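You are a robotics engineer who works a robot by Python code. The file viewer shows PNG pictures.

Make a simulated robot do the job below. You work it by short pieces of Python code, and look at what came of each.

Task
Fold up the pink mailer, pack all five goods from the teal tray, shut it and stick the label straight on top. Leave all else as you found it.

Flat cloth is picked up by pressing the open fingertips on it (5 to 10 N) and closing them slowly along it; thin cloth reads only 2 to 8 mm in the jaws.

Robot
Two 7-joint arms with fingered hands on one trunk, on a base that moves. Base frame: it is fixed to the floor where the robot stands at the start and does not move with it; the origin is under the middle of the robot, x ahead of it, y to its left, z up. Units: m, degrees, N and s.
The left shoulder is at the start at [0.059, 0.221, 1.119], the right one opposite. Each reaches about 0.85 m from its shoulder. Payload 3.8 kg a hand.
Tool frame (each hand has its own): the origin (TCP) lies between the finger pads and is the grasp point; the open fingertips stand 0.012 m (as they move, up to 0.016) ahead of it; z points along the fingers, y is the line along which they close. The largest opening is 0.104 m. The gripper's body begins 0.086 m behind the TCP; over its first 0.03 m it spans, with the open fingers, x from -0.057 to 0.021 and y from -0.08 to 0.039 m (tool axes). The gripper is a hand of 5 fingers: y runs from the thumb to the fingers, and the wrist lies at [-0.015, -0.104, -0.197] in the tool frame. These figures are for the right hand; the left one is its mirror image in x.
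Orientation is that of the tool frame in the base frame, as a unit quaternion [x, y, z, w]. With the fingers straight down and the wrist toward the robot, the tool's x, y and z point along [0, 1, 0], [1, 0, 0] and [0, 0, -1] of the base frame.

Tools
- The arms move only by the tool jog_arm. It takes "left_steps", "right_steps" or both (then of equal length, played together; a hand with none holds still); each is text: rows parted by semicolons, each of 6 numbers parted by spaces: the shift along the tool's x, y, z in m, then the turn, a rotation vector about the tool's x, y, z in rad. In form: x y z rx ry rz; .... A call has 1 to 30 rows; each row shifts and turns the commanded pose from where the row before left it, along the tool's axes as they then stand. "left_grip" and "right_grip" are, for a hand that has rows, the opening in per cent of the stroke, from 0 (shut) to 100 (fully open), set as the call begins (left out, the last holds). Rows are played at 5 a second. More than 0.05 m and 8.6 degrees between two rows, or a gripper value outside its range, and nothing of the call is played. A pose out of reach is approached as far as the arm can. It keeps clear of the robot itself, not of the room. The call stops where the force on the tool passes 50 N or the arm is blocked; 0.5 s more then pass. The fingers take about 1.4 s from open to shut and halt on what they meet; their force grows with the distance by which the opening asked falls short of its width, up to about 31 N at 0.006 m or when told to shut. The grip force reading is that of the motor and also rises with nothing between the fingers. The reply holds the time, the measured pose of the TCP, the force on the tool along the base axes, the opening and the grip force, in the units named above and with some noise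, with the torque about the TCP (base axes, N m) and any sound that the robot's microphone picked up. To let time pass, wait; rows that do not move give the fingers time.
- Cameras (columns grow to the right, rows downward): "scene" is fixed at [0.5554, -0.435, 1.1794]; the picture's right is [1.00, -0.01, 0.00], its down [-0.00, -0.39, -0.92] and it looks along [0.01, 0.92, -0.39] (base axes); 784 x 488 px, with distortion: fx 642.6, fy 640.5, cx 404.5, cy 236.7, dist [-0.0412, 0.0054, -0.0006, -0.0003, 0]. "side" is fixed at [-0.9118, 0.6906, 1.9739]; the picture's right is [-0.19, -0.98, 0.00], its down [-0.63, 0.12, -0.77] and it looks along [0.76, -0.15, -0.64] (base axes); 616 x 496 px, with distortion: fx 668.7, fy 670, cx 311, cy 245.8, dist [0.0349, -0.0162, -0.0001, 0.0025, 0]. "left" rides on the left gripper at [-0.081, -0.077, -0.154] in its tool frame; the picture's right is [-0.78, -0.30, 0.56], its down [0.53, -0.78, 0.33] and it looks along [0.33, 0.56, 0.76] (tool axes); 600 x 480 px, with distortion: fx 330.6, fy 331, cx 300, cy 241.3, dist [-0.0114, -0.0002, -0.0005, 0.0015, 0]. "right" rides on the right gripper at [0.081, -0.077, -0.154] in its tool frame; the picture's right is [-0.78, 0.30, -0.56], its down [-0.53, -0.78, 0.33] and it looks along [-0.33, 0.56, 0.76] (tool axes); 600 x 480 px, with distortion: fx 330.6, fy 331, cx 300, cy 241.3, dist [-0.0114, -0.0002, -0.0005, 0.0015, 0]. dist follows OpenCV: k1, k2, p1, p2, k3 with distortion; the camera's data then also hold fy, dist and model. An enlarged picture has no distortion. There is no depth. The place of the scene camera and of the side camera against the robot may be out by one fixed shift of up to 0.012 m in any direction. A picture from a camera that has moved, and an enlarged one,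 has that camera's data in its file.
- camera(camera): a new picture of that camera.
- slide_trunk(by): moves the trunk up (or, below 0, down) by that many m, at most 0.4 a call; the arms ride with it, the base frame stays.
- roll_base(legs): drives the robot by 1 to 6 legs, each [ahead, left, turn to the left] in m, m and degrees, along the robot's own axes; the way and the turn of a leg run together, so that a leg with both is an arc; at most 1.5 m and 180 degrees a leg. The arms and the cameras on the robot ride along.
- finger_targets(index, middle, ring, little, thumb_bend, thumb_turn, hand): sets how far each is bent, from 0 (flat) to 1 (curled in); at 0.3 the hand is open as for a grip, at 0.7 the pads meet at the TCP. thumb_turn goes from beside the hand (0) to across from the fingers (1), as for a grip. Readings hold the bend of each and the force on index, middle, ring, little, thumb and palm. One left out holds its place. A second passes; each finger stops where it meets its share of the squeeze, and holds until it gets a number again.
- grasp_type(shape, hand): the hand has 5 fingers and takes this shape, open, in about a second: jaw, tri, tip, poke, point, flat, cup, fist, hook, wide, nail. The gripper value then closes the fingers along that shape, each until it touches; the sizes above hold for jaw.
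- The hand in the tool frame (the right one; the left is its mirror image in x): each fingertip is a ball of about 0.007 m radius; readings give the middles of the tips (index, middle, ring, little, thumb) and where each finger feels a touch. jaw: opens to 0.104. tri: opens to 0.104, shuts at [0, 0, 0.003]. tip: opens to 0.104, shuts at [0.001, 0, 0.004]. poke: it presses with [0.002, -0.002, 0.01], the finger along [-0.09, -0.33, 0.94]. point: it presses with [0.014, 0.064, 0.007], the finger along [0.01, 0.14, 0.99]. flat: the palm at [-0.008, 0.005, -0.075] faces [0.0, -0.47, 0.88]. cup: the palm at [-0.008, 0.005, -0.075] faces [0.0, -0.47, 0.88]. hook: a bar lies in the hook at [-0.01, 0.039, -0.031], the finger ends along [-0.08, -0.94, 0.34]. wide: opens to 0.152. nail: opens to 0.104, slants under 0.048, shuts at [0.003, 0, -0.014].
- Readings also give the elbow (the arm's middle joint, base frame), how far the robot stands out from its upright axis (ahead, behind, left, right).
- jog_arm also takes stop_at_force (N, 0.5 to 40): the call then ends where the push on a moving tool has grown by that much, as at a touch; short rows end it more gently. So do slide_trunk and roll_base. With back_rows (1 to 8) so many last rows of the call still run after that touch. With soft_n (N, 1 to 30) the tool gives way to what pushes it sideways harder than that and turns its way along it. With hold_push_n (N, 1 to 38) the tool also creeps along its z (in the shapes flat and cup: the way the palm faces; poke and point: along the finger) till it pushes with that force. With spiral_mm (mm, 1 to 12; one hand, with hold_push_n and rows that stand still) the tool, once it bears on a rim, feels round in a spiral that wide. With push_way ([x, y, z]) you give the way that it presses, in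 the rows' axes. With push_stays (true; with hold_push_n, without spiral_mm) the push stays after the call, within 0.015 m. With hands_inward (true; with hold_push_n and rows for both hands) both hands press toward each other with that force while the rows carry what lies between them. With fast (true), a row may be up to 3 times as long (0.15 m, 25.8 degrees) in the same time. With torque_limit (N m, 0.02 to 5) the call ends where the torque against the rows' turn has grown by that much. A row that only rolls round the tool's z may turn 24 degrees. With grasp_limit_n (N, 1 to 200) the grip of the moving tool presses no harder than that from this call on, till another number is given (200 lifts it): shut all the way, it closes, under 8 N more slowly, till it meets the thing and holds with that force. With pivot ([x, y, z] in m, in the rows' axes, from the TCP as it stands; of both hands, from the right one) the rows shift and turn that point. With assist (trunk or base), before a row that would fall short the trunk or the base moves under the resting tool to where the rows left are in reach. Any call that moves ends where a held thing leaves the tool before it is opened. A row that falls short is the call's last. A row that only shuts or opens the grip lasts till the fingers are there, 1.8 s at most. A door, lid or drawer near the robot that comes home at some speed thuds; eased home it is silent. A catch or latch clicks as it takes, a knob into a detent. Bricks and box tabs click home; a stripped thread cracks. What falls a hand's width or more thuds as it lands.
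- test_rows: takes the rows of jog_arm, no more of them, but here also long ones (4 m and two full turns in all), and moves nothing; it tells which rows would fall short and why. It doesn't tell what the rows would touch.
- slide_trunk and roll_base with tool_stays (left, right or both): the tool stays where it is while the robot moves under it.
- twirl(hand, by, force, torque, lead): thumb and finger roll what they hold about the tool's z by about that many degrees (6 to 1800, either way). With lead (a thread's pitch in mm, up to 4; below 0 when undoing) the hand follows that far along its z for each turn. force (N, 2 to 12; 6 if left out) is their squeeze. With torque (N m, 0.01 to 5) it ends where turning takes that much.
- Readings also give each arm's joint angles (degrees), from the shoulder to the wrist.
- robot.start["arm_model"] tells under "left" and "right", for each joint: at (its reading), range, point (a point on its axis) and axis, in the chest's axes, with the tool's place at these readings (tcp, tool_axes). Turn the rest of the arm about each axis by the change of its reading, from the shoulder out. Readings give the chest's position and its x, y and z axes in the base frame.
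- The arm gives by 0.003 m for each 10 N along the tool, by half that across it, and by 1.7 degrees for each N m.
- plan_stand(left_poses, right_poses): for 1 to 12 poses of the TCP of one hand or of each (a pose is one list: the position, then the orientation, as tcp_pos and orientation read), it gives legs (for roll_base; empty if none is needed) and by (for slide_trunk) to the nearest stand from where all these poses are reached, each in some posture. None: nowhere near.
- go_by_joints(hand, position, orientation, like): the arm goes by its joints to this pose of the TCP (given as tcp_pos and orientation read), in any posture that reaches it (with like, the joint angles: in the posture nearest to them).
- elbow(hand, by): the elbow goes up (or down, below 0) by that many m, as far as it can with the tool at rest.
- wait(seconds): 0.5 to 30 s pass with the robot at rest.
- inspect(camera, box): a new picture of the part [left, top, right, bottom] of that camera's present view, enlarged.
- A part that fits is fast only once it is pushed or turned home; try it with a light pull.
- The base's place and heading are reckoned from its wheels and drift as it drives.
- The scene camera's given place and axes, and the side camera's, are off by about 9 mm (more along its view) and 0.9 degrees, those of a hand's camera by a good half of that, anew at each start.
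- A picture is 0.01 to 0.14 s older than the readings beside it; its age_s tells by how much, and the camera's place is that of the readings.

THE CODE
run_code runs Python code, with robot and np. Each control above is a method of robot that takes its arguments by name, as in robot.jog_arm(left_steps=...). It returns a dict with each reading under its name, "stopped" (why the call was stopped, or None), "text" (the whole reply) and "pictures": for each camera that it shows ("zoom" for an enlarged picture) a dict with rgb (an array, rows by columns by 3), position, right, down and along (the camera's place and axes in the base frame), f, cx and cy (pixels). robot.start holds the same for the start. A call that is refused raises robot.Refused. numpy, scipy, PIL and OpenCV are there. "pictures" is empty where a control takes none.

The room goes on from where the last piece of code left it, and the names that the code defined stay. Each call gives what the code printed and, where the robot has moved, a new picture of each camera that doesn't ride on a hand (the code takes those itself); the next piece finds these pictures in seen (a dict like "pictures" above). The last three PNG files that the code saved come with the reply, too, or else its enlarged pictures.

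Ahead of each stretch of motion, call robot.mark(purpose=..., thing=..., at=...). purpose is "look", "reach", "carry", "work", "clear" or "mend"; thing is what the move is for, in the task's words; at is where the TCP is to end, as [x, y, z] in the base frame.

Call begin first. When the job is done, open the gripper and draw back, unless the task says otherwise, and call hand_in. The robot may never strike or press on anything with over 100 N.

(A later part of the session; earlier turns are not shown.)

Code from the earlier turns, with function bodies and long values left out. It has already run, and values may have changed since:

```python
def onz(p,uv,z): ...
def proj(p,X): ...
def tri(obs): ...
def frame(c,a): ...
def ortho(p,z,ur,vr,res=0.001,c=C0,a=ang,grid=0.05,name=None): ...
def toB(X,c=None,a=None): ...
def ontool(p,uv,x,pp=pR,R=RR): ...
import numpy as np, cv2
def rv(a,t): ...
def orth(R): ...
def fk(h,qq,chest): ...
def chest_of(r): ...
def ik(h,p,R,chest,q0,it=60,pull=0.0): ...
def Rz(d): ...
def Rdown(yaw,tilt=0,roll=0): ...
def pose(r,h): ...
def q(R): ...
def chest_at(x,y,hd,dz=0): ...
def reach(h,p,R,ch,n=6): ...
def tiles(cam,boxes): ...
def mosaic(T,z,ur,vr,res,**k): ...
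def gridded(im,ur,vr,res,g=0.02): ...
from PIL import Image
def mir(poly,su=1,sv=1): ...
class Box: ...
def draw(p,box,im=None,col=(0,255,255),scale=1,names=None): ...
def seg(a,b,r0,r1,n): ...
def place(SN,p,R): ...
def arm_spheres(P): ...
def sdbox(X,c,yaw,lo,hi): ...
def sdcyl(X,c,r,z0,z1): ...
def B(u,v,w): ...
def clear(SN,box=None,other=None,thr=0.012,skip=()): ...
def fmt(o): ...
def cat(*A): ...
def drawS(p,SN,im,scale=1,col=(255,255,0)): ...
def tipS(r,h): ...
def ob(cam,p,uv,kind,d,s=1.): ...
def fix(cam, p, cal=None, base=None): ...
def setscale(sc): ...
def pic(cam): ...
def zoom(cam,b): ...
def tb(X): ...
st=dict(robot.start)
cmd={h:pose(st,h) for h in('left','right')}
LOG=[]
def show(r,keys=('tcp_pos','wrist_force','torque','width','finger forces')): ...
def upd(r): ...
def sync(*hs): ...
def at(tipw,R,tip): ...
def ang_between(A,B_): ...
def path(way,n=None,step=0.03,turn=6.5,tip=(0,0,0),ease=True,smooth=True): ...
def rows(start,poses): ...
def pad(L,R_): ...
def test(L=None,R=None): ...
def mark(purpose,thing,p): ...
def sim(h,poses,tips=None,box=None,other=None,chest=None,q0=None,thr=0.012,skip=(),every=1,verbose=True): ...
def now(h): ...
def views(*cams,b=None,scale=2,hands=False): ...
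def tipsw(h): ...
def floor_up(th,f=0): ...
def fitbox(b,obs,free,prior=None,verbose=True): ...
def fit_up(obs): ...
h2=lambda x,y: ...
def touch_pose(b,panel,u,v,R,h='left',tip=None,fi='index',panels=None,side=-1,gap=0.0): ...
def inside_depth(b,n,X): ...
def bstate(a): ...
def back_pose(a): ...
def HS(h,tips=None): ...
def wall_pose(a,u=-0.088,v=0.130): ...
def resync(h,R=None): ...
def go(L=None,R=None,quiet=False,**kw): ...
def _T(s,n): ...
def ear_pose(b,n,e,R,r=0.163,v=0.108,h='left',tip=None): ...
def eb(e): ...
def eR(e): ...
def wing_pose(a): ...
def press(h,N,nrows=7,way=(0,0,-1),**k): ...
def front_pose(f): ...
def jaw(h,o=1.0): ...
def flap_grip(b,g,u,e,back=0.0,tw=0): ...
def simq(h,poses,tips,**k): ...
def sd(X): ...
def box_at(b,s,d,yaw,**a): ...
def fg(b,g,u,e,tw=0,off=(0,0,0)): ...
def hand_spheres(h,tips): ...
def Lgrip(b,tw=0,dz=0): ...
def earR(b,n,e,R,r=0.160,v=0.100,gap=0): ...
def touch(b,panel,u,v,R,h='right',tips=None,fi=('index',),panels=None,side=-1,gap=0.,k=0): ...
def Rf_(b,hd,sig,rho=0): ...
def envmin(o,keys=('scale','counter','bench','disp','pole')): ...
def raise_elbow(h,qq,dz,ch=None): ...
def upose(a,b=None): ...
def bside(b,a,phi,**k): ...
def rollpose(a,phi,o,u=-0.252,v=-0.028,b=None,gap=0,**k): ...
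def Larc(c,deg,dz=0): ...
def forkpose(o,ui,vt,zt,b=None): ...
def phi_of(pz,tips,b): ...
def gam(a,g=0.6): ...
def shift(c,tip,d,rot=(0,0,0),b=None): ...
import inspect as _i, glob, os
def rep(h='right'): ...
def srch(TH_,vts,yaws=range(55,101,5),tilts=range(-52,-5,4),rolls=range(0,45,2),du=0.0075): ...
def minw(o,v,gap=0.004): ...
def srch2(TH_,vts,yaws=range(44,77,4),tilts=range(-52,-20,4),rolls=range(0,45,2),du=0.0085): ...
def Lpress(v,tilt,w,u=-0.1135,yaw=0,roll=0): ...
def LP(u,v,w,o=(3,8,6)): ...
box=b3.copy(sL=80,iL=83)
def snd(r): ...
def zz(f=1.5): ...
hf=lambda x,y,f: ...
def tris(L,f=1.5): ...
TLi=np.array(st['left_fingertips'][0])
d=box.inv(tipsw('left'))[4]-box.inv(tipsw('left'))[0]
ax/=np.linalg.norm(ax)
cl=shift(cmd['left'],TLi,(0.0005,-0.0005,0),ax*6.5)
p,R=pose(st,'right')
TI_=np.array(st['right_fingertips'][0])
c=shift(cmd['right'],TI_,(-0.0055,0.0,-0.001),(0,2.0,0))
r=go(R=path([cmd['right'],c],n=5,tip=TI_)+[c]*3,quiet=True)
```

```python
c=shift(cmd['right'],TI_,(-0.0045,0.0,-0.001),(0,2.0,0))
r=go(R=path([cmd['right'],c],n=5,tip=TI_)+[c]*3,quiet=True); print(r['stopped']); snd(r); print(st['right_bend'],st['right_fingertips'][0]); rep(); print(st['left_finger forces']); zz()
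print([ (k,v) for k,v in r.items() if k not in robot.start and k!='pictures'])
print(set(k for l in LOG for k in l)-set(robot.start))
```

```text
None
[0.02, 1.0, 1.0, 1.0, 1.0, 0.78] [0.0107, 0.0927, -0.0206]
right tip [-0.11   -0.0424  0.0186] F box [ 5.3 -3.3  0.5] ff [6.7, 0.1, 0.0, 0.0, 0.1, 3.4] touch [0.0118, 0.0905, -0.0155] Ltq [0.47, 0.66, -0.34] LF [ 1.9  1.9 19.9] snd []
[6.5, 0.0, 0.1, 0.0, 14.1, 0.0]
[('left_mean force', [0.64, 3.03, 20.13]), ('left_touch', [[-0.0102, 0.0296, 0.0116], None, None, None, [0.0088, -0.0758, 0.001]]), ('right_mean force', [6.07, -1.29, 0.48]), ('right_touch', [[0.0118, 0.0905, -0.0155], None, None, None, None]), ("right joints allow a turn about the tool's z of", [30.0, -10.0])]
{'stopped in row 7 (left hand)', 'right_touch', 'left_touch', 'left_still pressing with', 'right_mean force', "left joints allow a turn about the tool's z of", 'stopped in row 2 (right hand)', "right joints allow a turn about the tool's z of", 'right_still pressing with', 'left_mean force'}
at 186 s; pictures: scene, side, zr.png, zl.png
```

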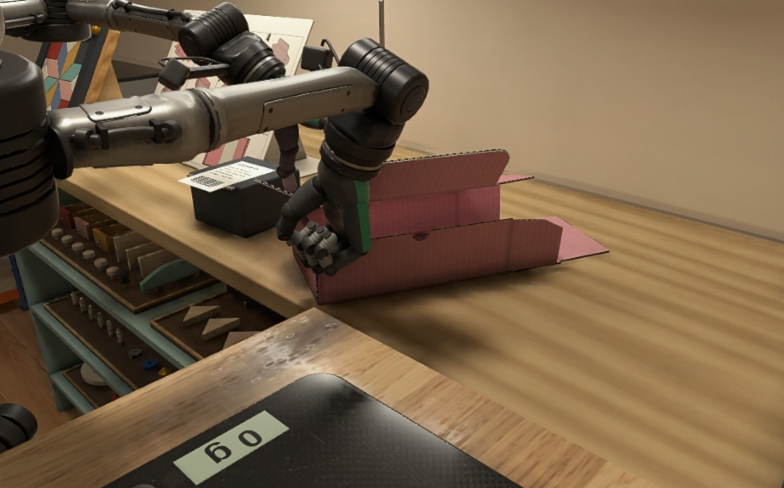

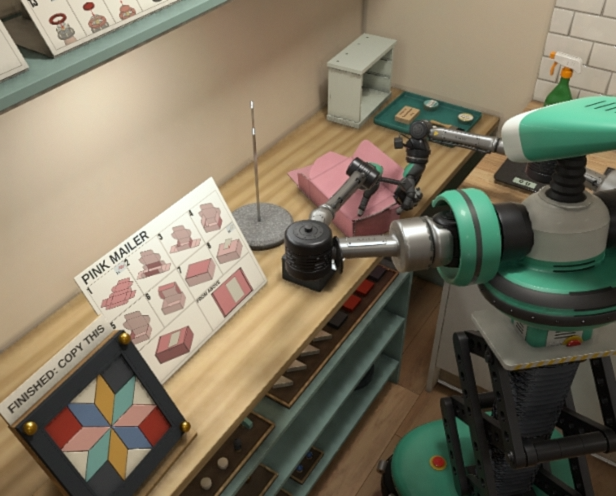

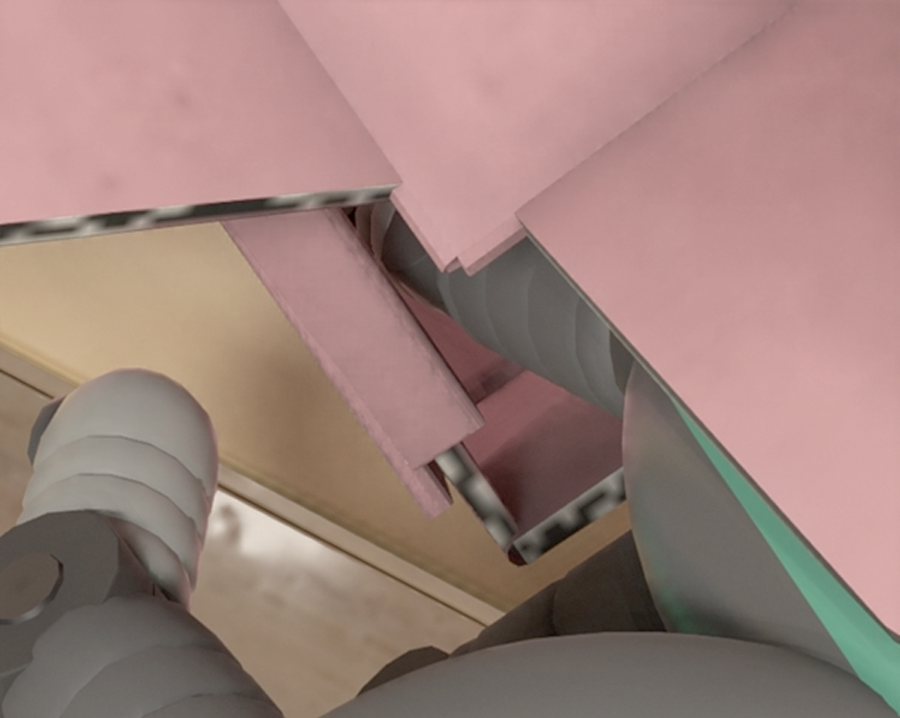

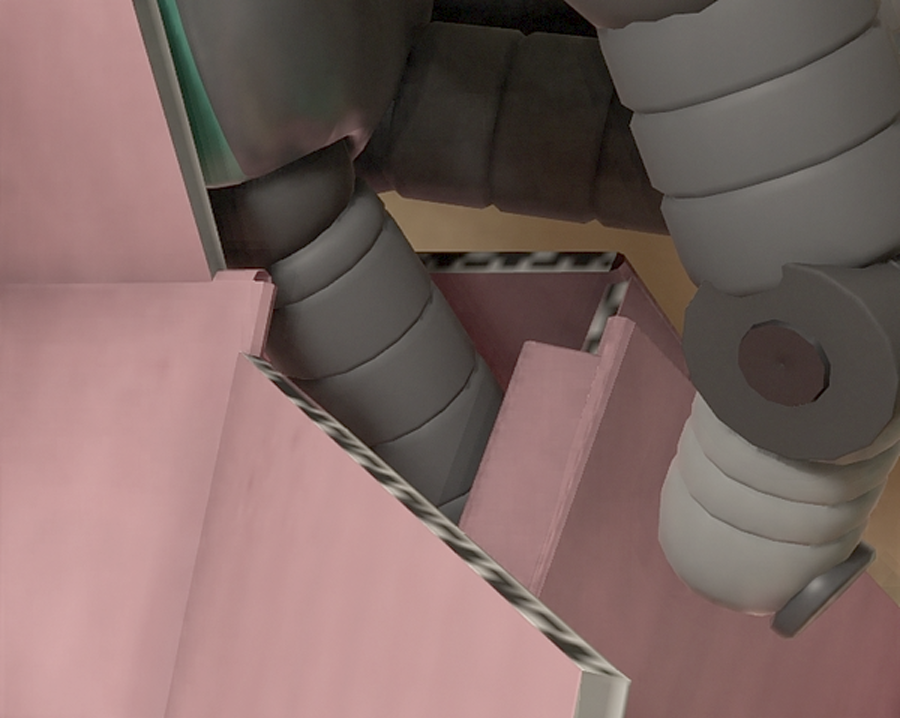

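```python
zr=zoom('right',(330,150,410,214)); im=zr['rgb'].astype(float); im=np.clip((im/255)**0.6*300-30,0,255).astype(np.uint8); im=cv2.resize(im,None,fx=2,fy=2,interpolation=cv2.INTER_CUBIC)
bq=box.copy(sL=72,iL=106,oL=90); bq.c=box.P(-0.0068,0,0)
def line(p,im,a,b,col,s=2):
    uv=(proj(p,np.array([a,b]))+0.5)*s-0.5; cv2.line(im,tuple(np.round(uv[0]).astype(int)),tuple(np.round(uv[1]).astype(int)),col,1,cv2.LINE_AA)
im2=im.copy()
for u,col in((-0.1108,(0,255,0)),(-0.105,(255,255,0)),(-0.100,(0,255,255))): line(zr,im2,bq.P(u,-0.071,0),bq.P(u,0,0),col)
line(zr,im2,bq.P(-0.118,-0.0693,0),bq.P(-0.08,-0.0693,0),(255,255,255))
line(zr,im2,bq.P(-0.118,-0.053,0),bq.P(-0.10,-0.053,0),(255,255,255))
Image.fromarray(im).save('a.png'); Image.fromarray(im2).save('b.png'); print(bq.inv(zr['position']))
zr=zoom('right',(290,130,440,250)); zl=zoom('left',(330,165,480,285))
tris([('spine in',(484,424),(526,341)),('spine out',(415,468),(600,353)),('oL top',(432,519),(635,320)),('F top',(516,541),(614,270))])
os.utime('a.png');os.utime('b.png')
```

```text
[[-0.1158 -0.0582  0.2427]]
spine in [[-0.12   -0.0676  0.0797]] [ 0.   3.1 -2.   1.9]
spine out [[-0.1265 -0.0674  0.0778]] [ 0.   3.8 -2.5  2.5]
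oL top [[-0.1278 -0.0718  0.0762]] [ 0.   3.6 -2.4  2.4]
F top [[-0.1235 -0.0775  0.0754]] [-0.   4.8 -3.1  3.2]
at 186 s; pictures: a.png, b.png
```

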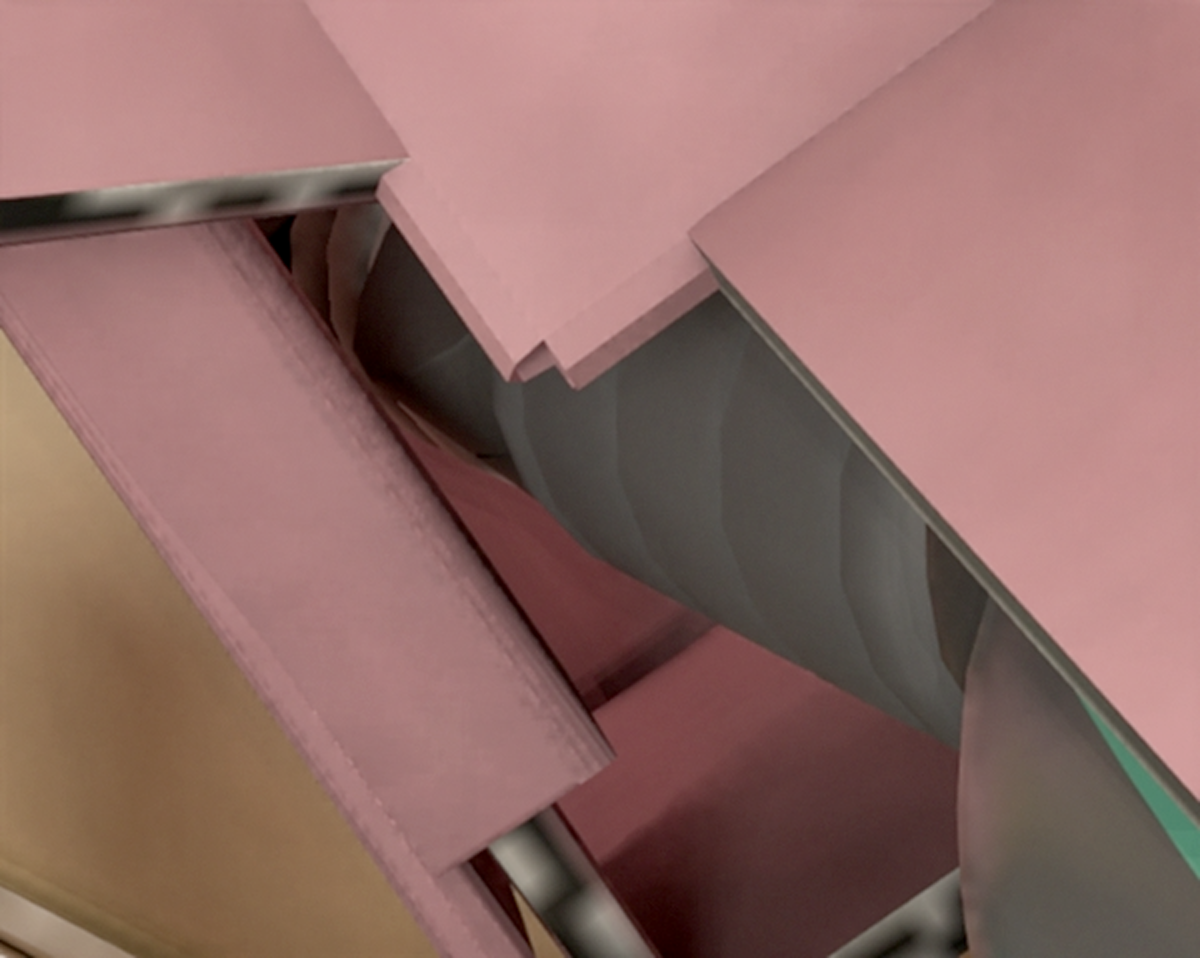

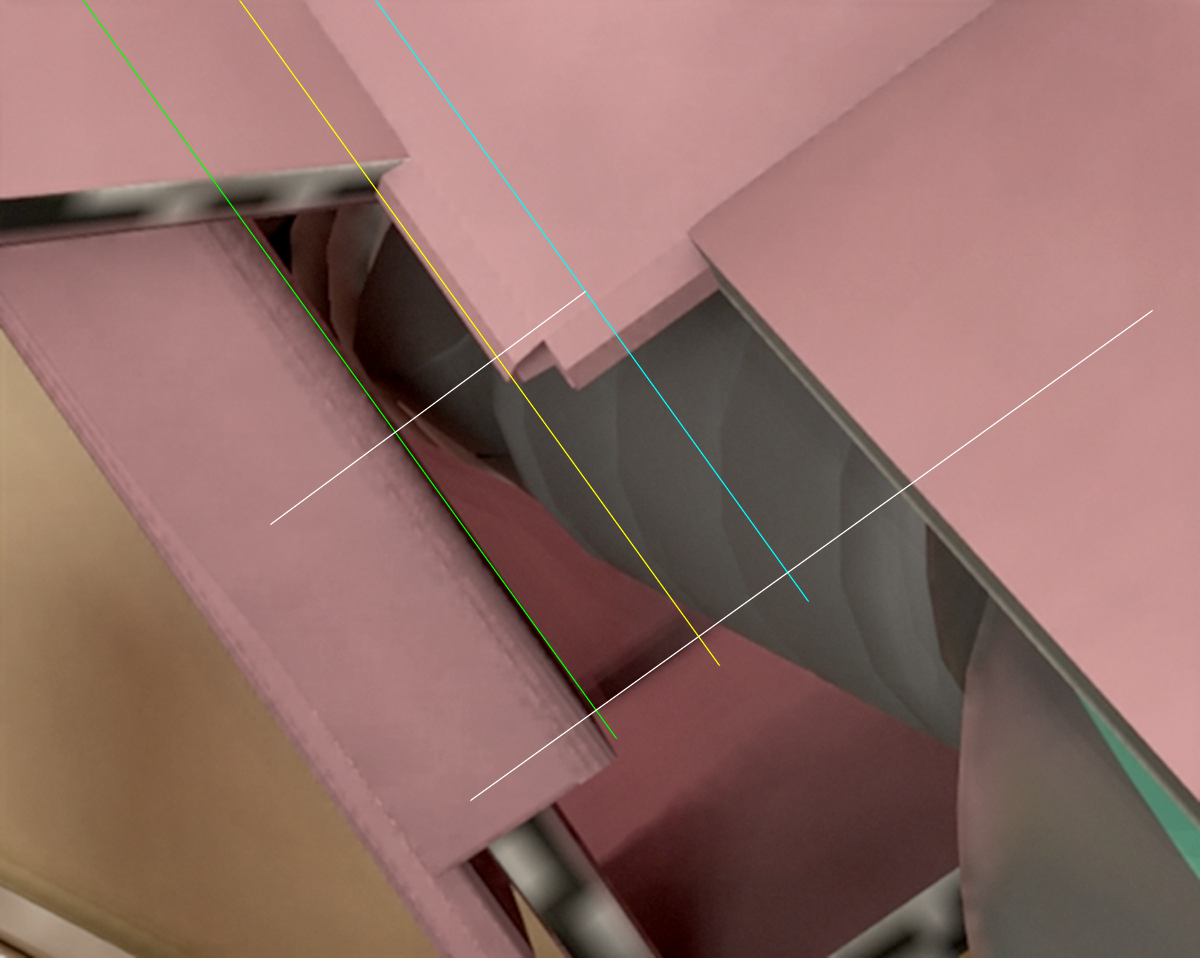

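```python
box.c=box.P(-0.0075,0,0)
c=shift(cmd['right'],TI_,(-0.0045,0.0,-0.0005),(0,1.5,0)); cl=(cmd['left'][0]+box.R@np.array([0.005,-0.001,-0.001]),cmd['left'][1])
r=go(L=path([cmd['left'],cl],n=6)+[cl]*3,R=path([cmd['right'],c],n=6,tip=TI_)+[c]*3,quiet=True); print(r['stopped']); snd(r); print(st['right_bend'],st['right_fingertips'][0]); rep(); print(st['left_finger forces']); zz()
print([ (k,v) for k,v in r.items() if k not in robot.start and k!='pictures'])
```

```text
None
[0.01, 1.0, 1.0, 1.0, 1.0, 0.78] [0.0102, 0.0941, -0.0226]
right tip [-0.1041 -0.0432  0.0178] F box [ 7.8 -2.7 -0.6] ff [8.8, 0.1, 0.0, 0.0, 0.1, 3.2] touch [0.0115, 0.0915, -0.0179] Ltq [0.34, 0.57, -0.3] LF [-2.1  5.7 19.4] snd []
[8.2, 0.1, 0.1, 0.0, 11.1, 0.0]
[('left_mean force', [-3.06, 3.93, 19.45]), ('left_touch', [[-0.0101, 0.0303, 0.0108], None, None, None, [0.0083, -0.077, 0.0008]]), ('right_mean force', [8.26, 0.11, -0.62]), ('right_touch', [[0.0115, 0.0915, -0.0179], None, None, None, None]), ("left joints allow a turn about the tool's z of", [190.0, -140.0]), ("right joints allow a turn about the tool's z of", [30.0, -10.0])]
at 188 s; pictures: scene, side, zr.png, zl.png
```

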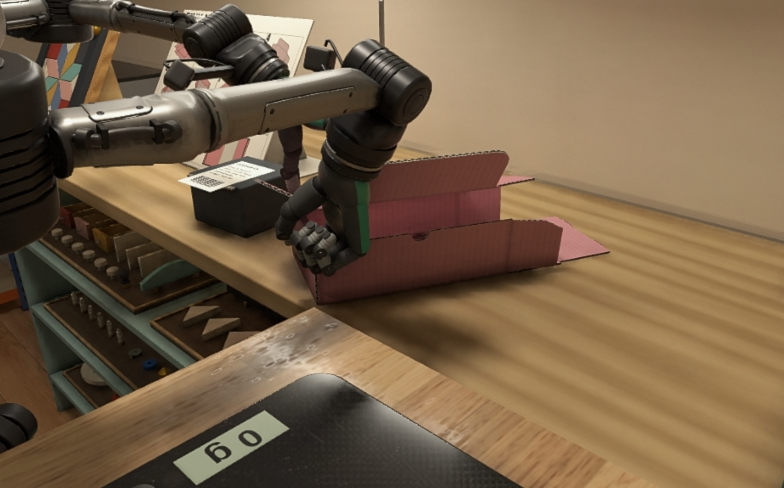

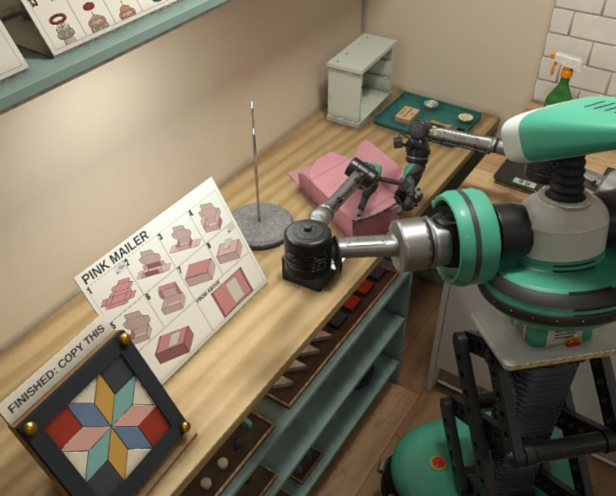

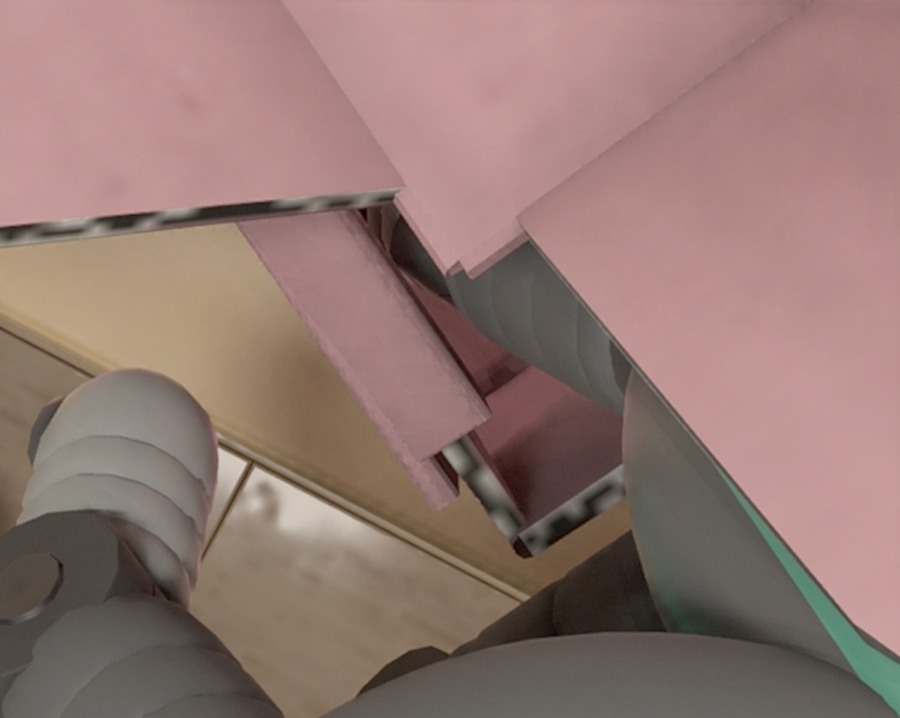

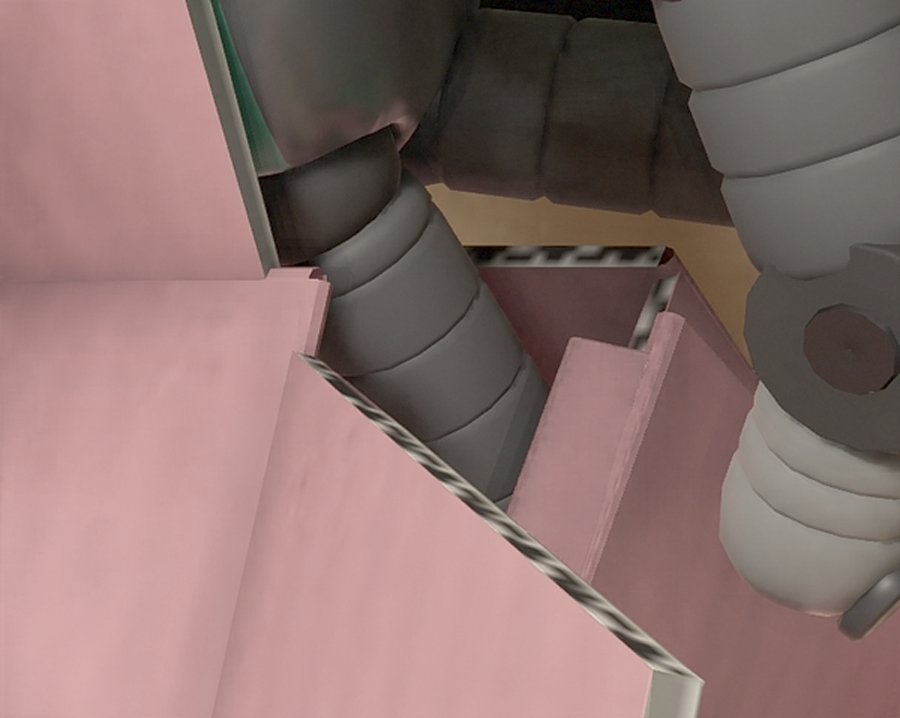

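```python
def enh(z,f=2,g=0.7): 
    im=z['rgb'].astype(float); im=np.clip((im/255)**g*290-25,0,255).astype(np.uint8); return cv2.resize(im,None,fx=f,fy=f,interpolation=cv2.INTER_CUBIC)
def sv(n,z,f=2,g=0.7): Image.fromarray(enh(z,f,g)).save(n)
za=zoom('left',(400,190,475,250)); sv('a.png',za)
zb=zoom('side',(330,195,400,252)); sv('b.png',zb)
zc=zoom('scene',(270,170,400,310)); sv('c.png',zc)
```

```text
at 188 s; pictures: a.png, b.png, c.png
```

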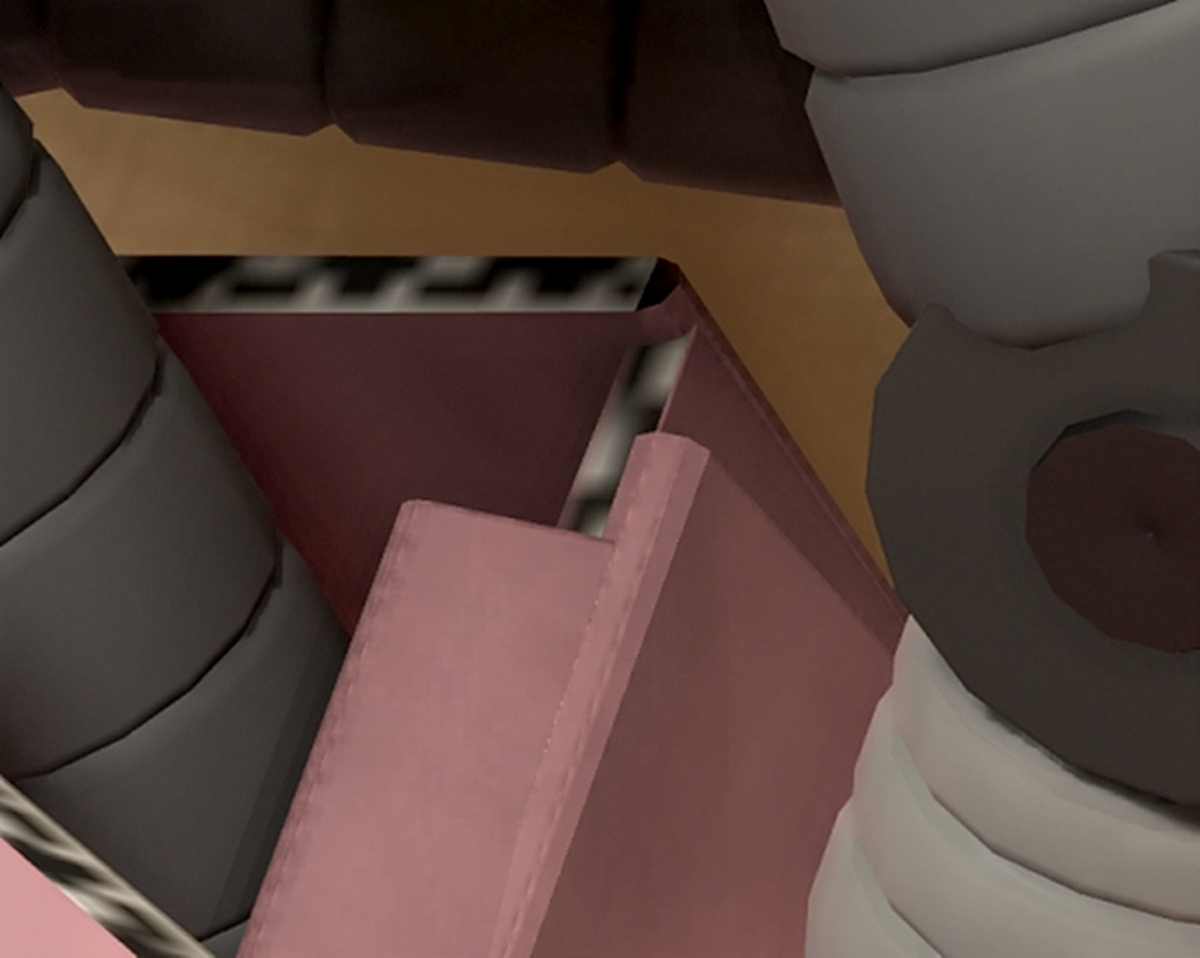

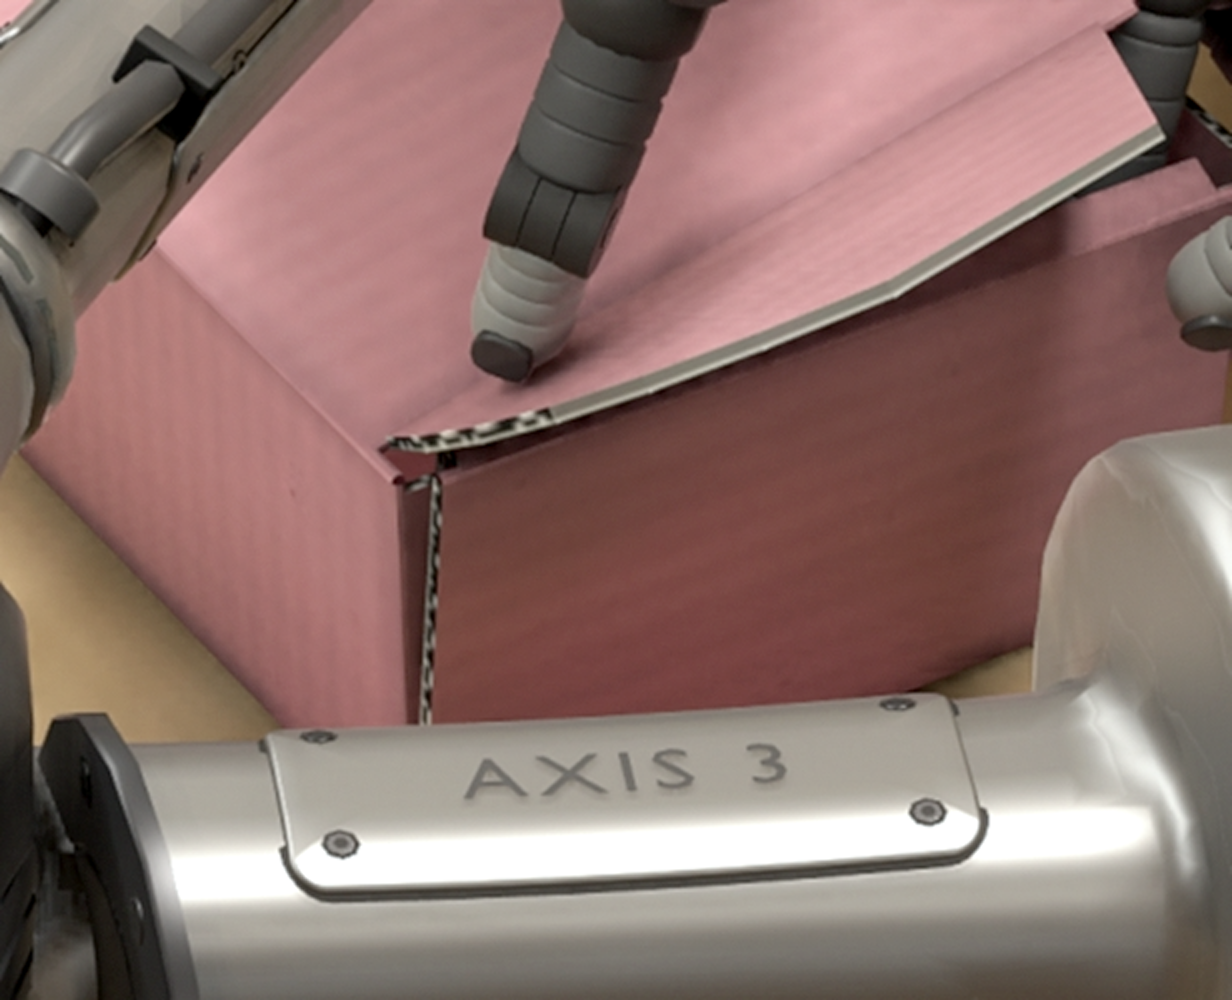

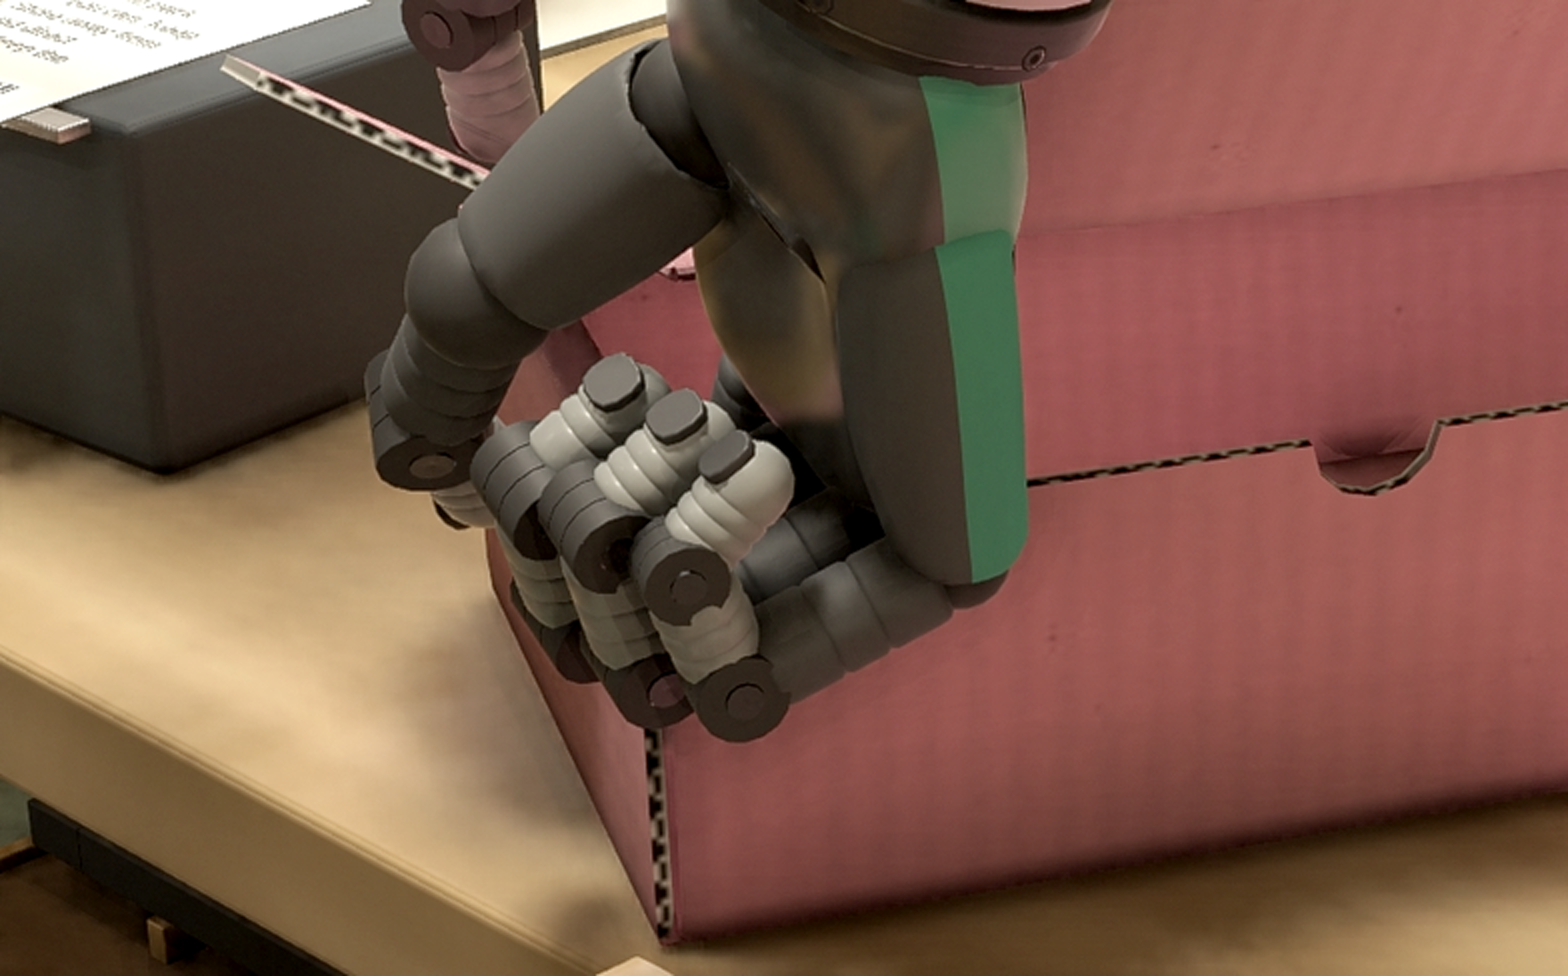

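```python
zr=zoom('right',(345,195,405,275)); sv('a.png',zr); 
zl=za
print(box.inv(zr['position']),box.inv(zl['position']),zr['rgb'].shape,zl['rgb'].shape)
```

```text
[[-0.1117 -0.059   0.2427]] [[-0.2134  0.011   0.2254]] (479, 600, 3) (479, 600, 3)
at 188 s; pictures: a.png
```

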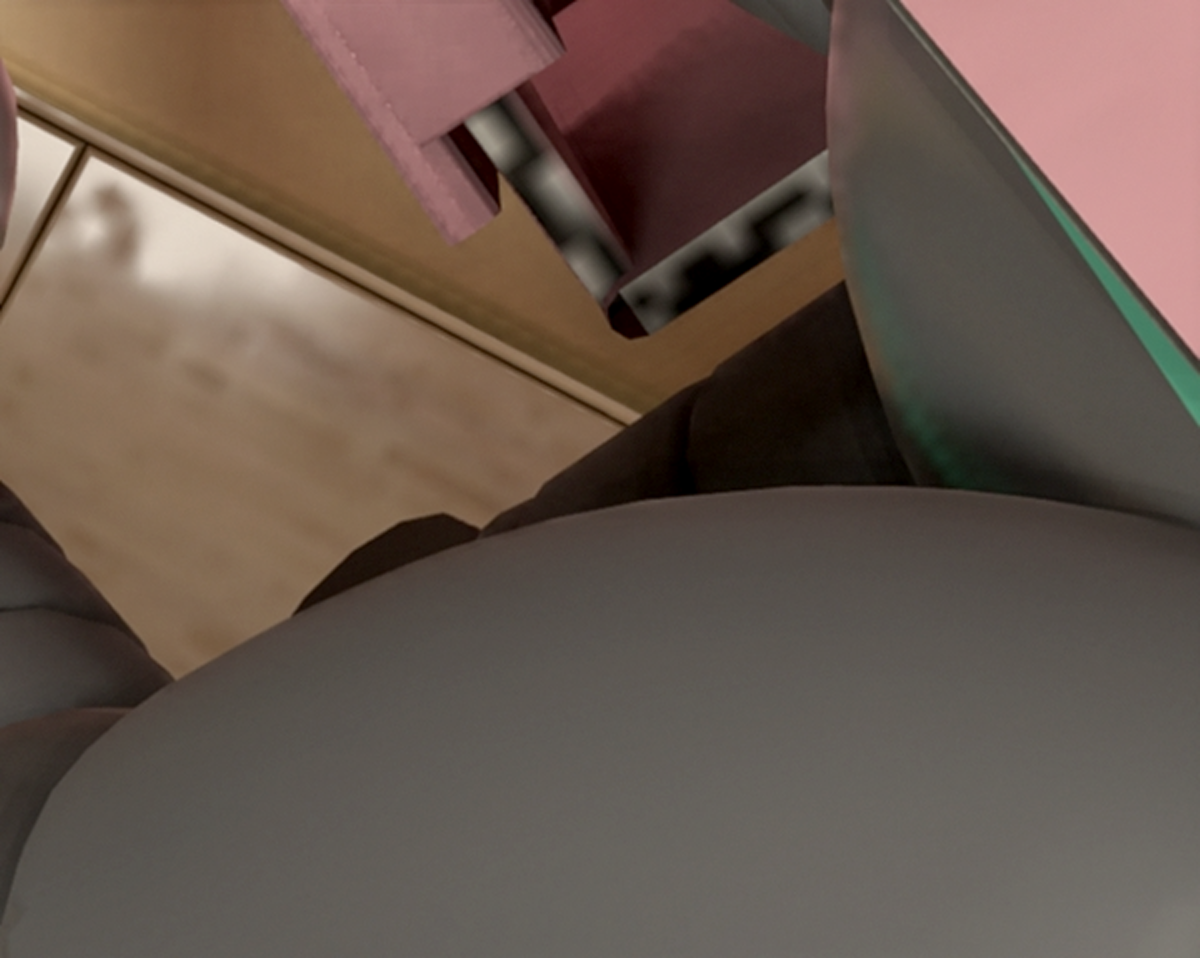

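```python
mark('work','pink mailer: push the front wall upright so its ear clears the spine',cmd['right'][0])
r=upd(robot.finger_targets(middle=0.58,hand='right')); print(r['stopped']); snd(r); print(st['right_bend'],st['right_fingertips'][:2],st['right_touch']); rep(); print(st['left_finger forces']); zz()
print([ (k,v) for k,v in r.items() if k not in robot.start and k!='pictures'])
```

```text
None
[0.01, 0.8, 1.0, 1.0, 1.0, 0.78] [[0.0102, 0.0941, -0.0226], [-0.0097, 0.0033, -0.0247]] [[0.012, 0.0918, -0.0177], None, None, None, None]
right tip [-0.1042 -0.0439  0.0176] F box [ 7.3 -2.7 -0.2] ff [7.8, 0.1, 0.1, 0.0, 0.1, 3.5] touch [0.012, 0.0918, -0.0177] Ltq [0.39, 0.59, -0.33] LF [-1.4  5.5 19.2] snd []
[7.0, 0.1, 0.0, 0.1, 11.6, 0.1]
[('left_mean force', [-3.22, 4.44, 19.47]), ('left_touch', [[-0.0108, 0.0317, 0.0116], None, None, None, [0.0079, -0.0766, 0.0012]]), ('right_mean force', [7.77, -0.1, -0.23]), ('right_touch', [[0.012, 0.0918, -0.0177], None, None, None, None])]
at 189 s; pictures: scene, side, zr.png, zl.png
```

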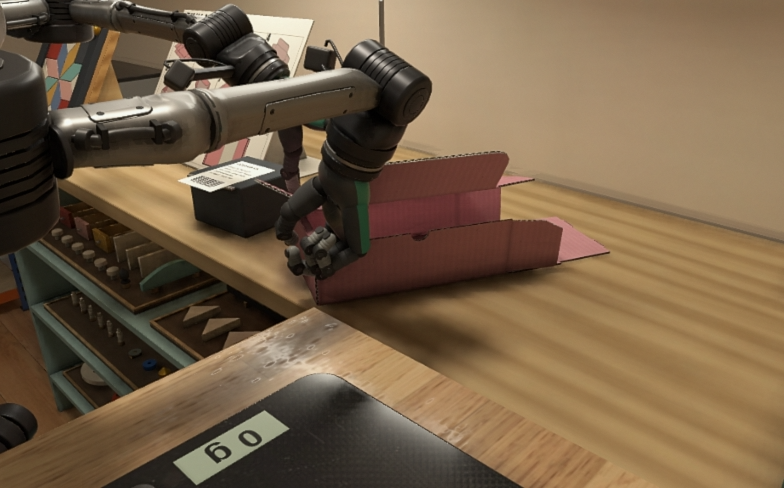

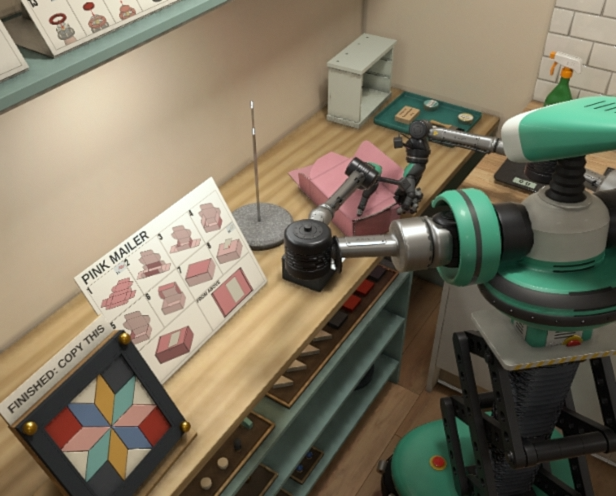

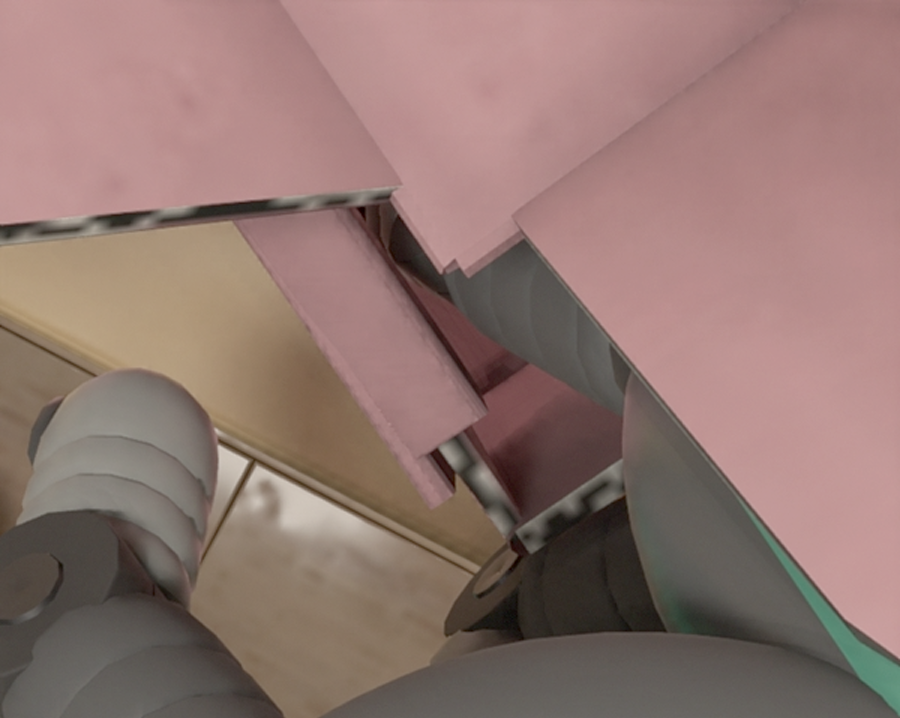

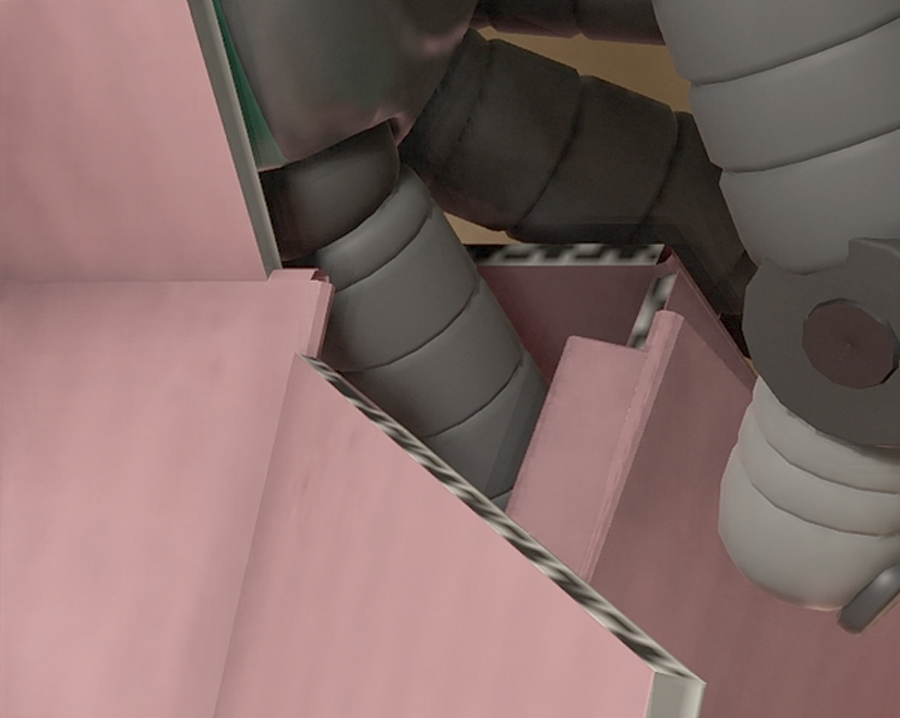

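```python
r=upd(robot.wait(seconds=1.0)); print(r['stopped']); snd(r); print(st['right_bend'],st['right_fingertips'][:2],st['right_touch']); rep(); print(st['left_finger forces']); zz()
print([ (k,v) for k,v in r.items() if k not in robot.start and k!='pictures'])
```

```text
None
[0.01, 0.71, 1.0, 1.0, 1.0, 0.78] [[0.0129, 0.0925, -0.0213], [-0.0101, 0.0153, -0.0056]] [[0.0142, 0.091, -0.0175], [-0.0025, 0.0523, -0.034], None, None, None]
right tip [-0.1088 -0.0431  0.0183] F box [ 4.5 -7.8 -1.6] ff [5.4, 1.3, 0.0, 0.1, 0.0, 3.7] touch [0.0142, 0.091, -0.0175] Ltq [0.39, 0.58, -0.26] LF [-0.6  3.7 15.1] snd []
[4.8, 0.0, 0.0, 0.0, 10.5, 0.0]
[('left_mean force', [-2.48, 5.24, 17.14]), ('left_touch', [[-0.0108, 0.0309, 0.0119], None, None, None, [0.0084, -0.0766, 0.0005]]), ('right_mean force', [6.89, -5.82, -1.55]), ('right_touch', [[0.0142, 0.091, -0.0175], [-0.0025, 0.0523, -0.034], None, None, None])]
at 190 s; pictures: scene, side, zr.png, zl.png
```

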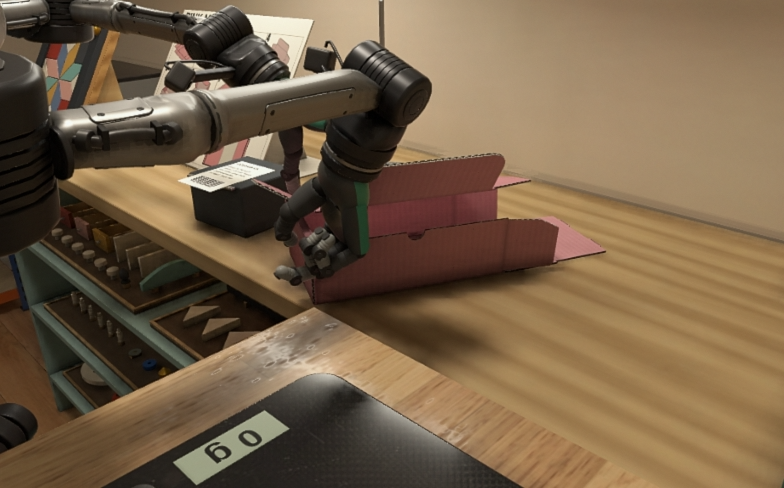

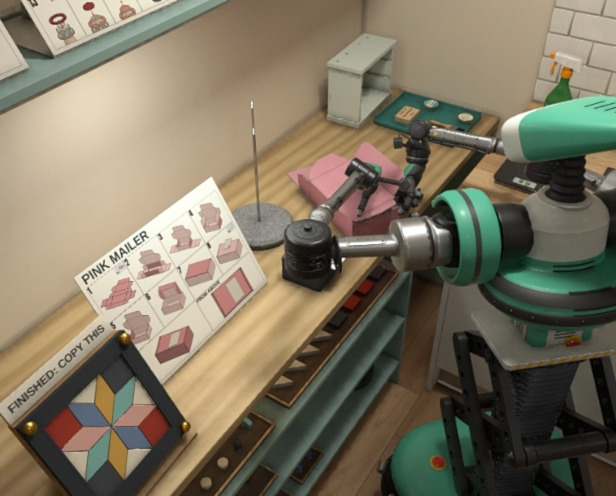

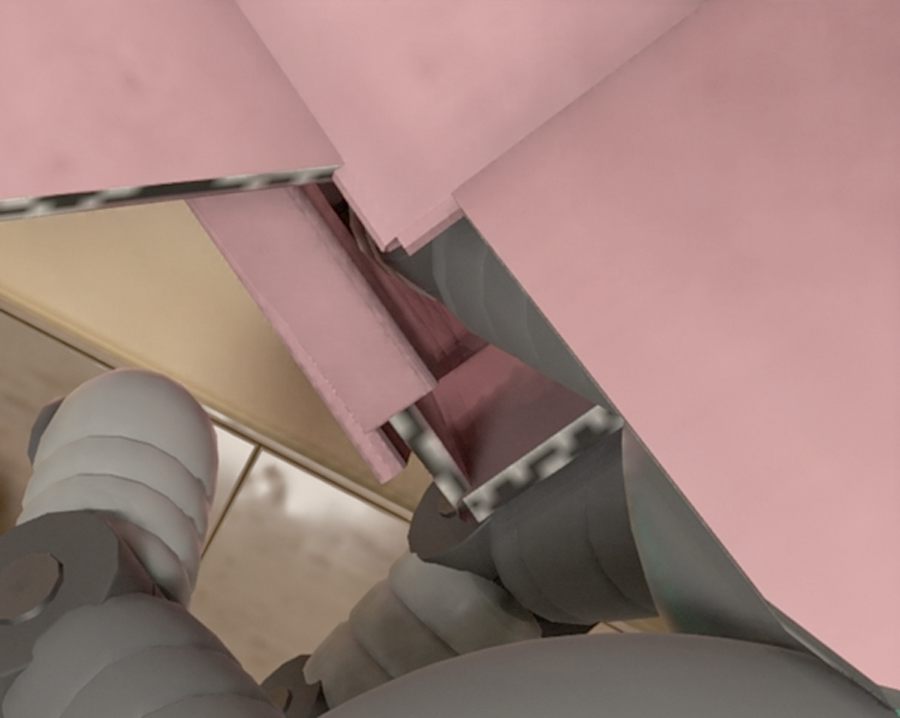

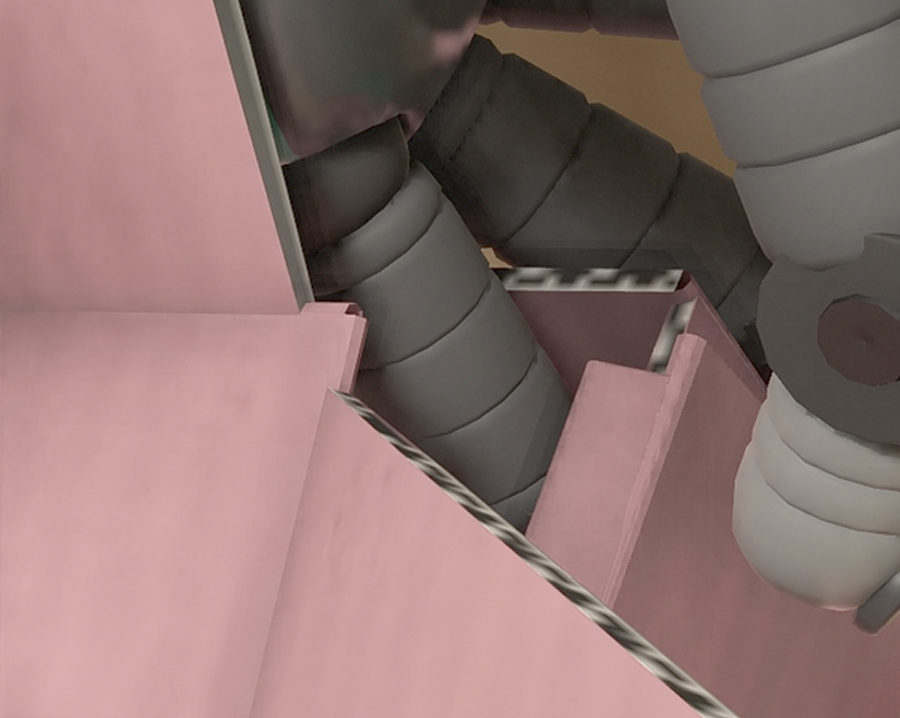

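```python
zr=zoom('right',(335,160,395,208)); 
im=zr['rgb'].astype(float); im=np.clip((im/255)**0.6*420-70,0,255).astype(np.uint8); im=cv2.resize(im,None,fx=2,fy=2,interpolation=cv2.INTER_CUBIC); Image.fromarray(im).save('a.png')
zr0=zr; im0=im
zr=zoom('right',(290,130,440,250)); zl=zoom('left',(330,165,480,285))
tris([('spine in',(437,386),(589,361)),('spine out',(365,432),(666,373)),('oL top',(384,483),(706,341)),('F top',(463,498),(675,290)),('lid corner',(392,250),(362,315))])
print(box.inv(zr['position']),box.inv(tipsw('left')).round(4))
V=views('left'); os.utime('a.png')
```

```text
spine in [[-0.1152 -0.0648  0.0775]] [ -0.2  14.7 -10.2   9.4]
spine out [[-0.1221 -0.0644  0.0764]] [ -0.2  14.3 -10.4   9.7]
oL top [[-0.1234 -0.0689  0.0742]] [ -0.3  13.8 -10.2   9.7]
F top [[-0.1189 -0.0738  0.0743]] [ -0.4  15.1 -10.7  10.3]
lid corner [[-0.1116 -0.0547  0.1039]] [ 0.1 15.8 -9.8  8.8]
[[-0.1107 -0.0591  0.2426]] [[-0.0558 -0.0271  0.1051]
 [-0.0466 -0.0128  0.1063]
 [-0.0368  0.0001  0.1114]
 [-0.0272  0.0105  0.125 ]
 [-0.1116  0.0549  0.092 ]]
at 190 s; pictures: a.png, v_left.png
```

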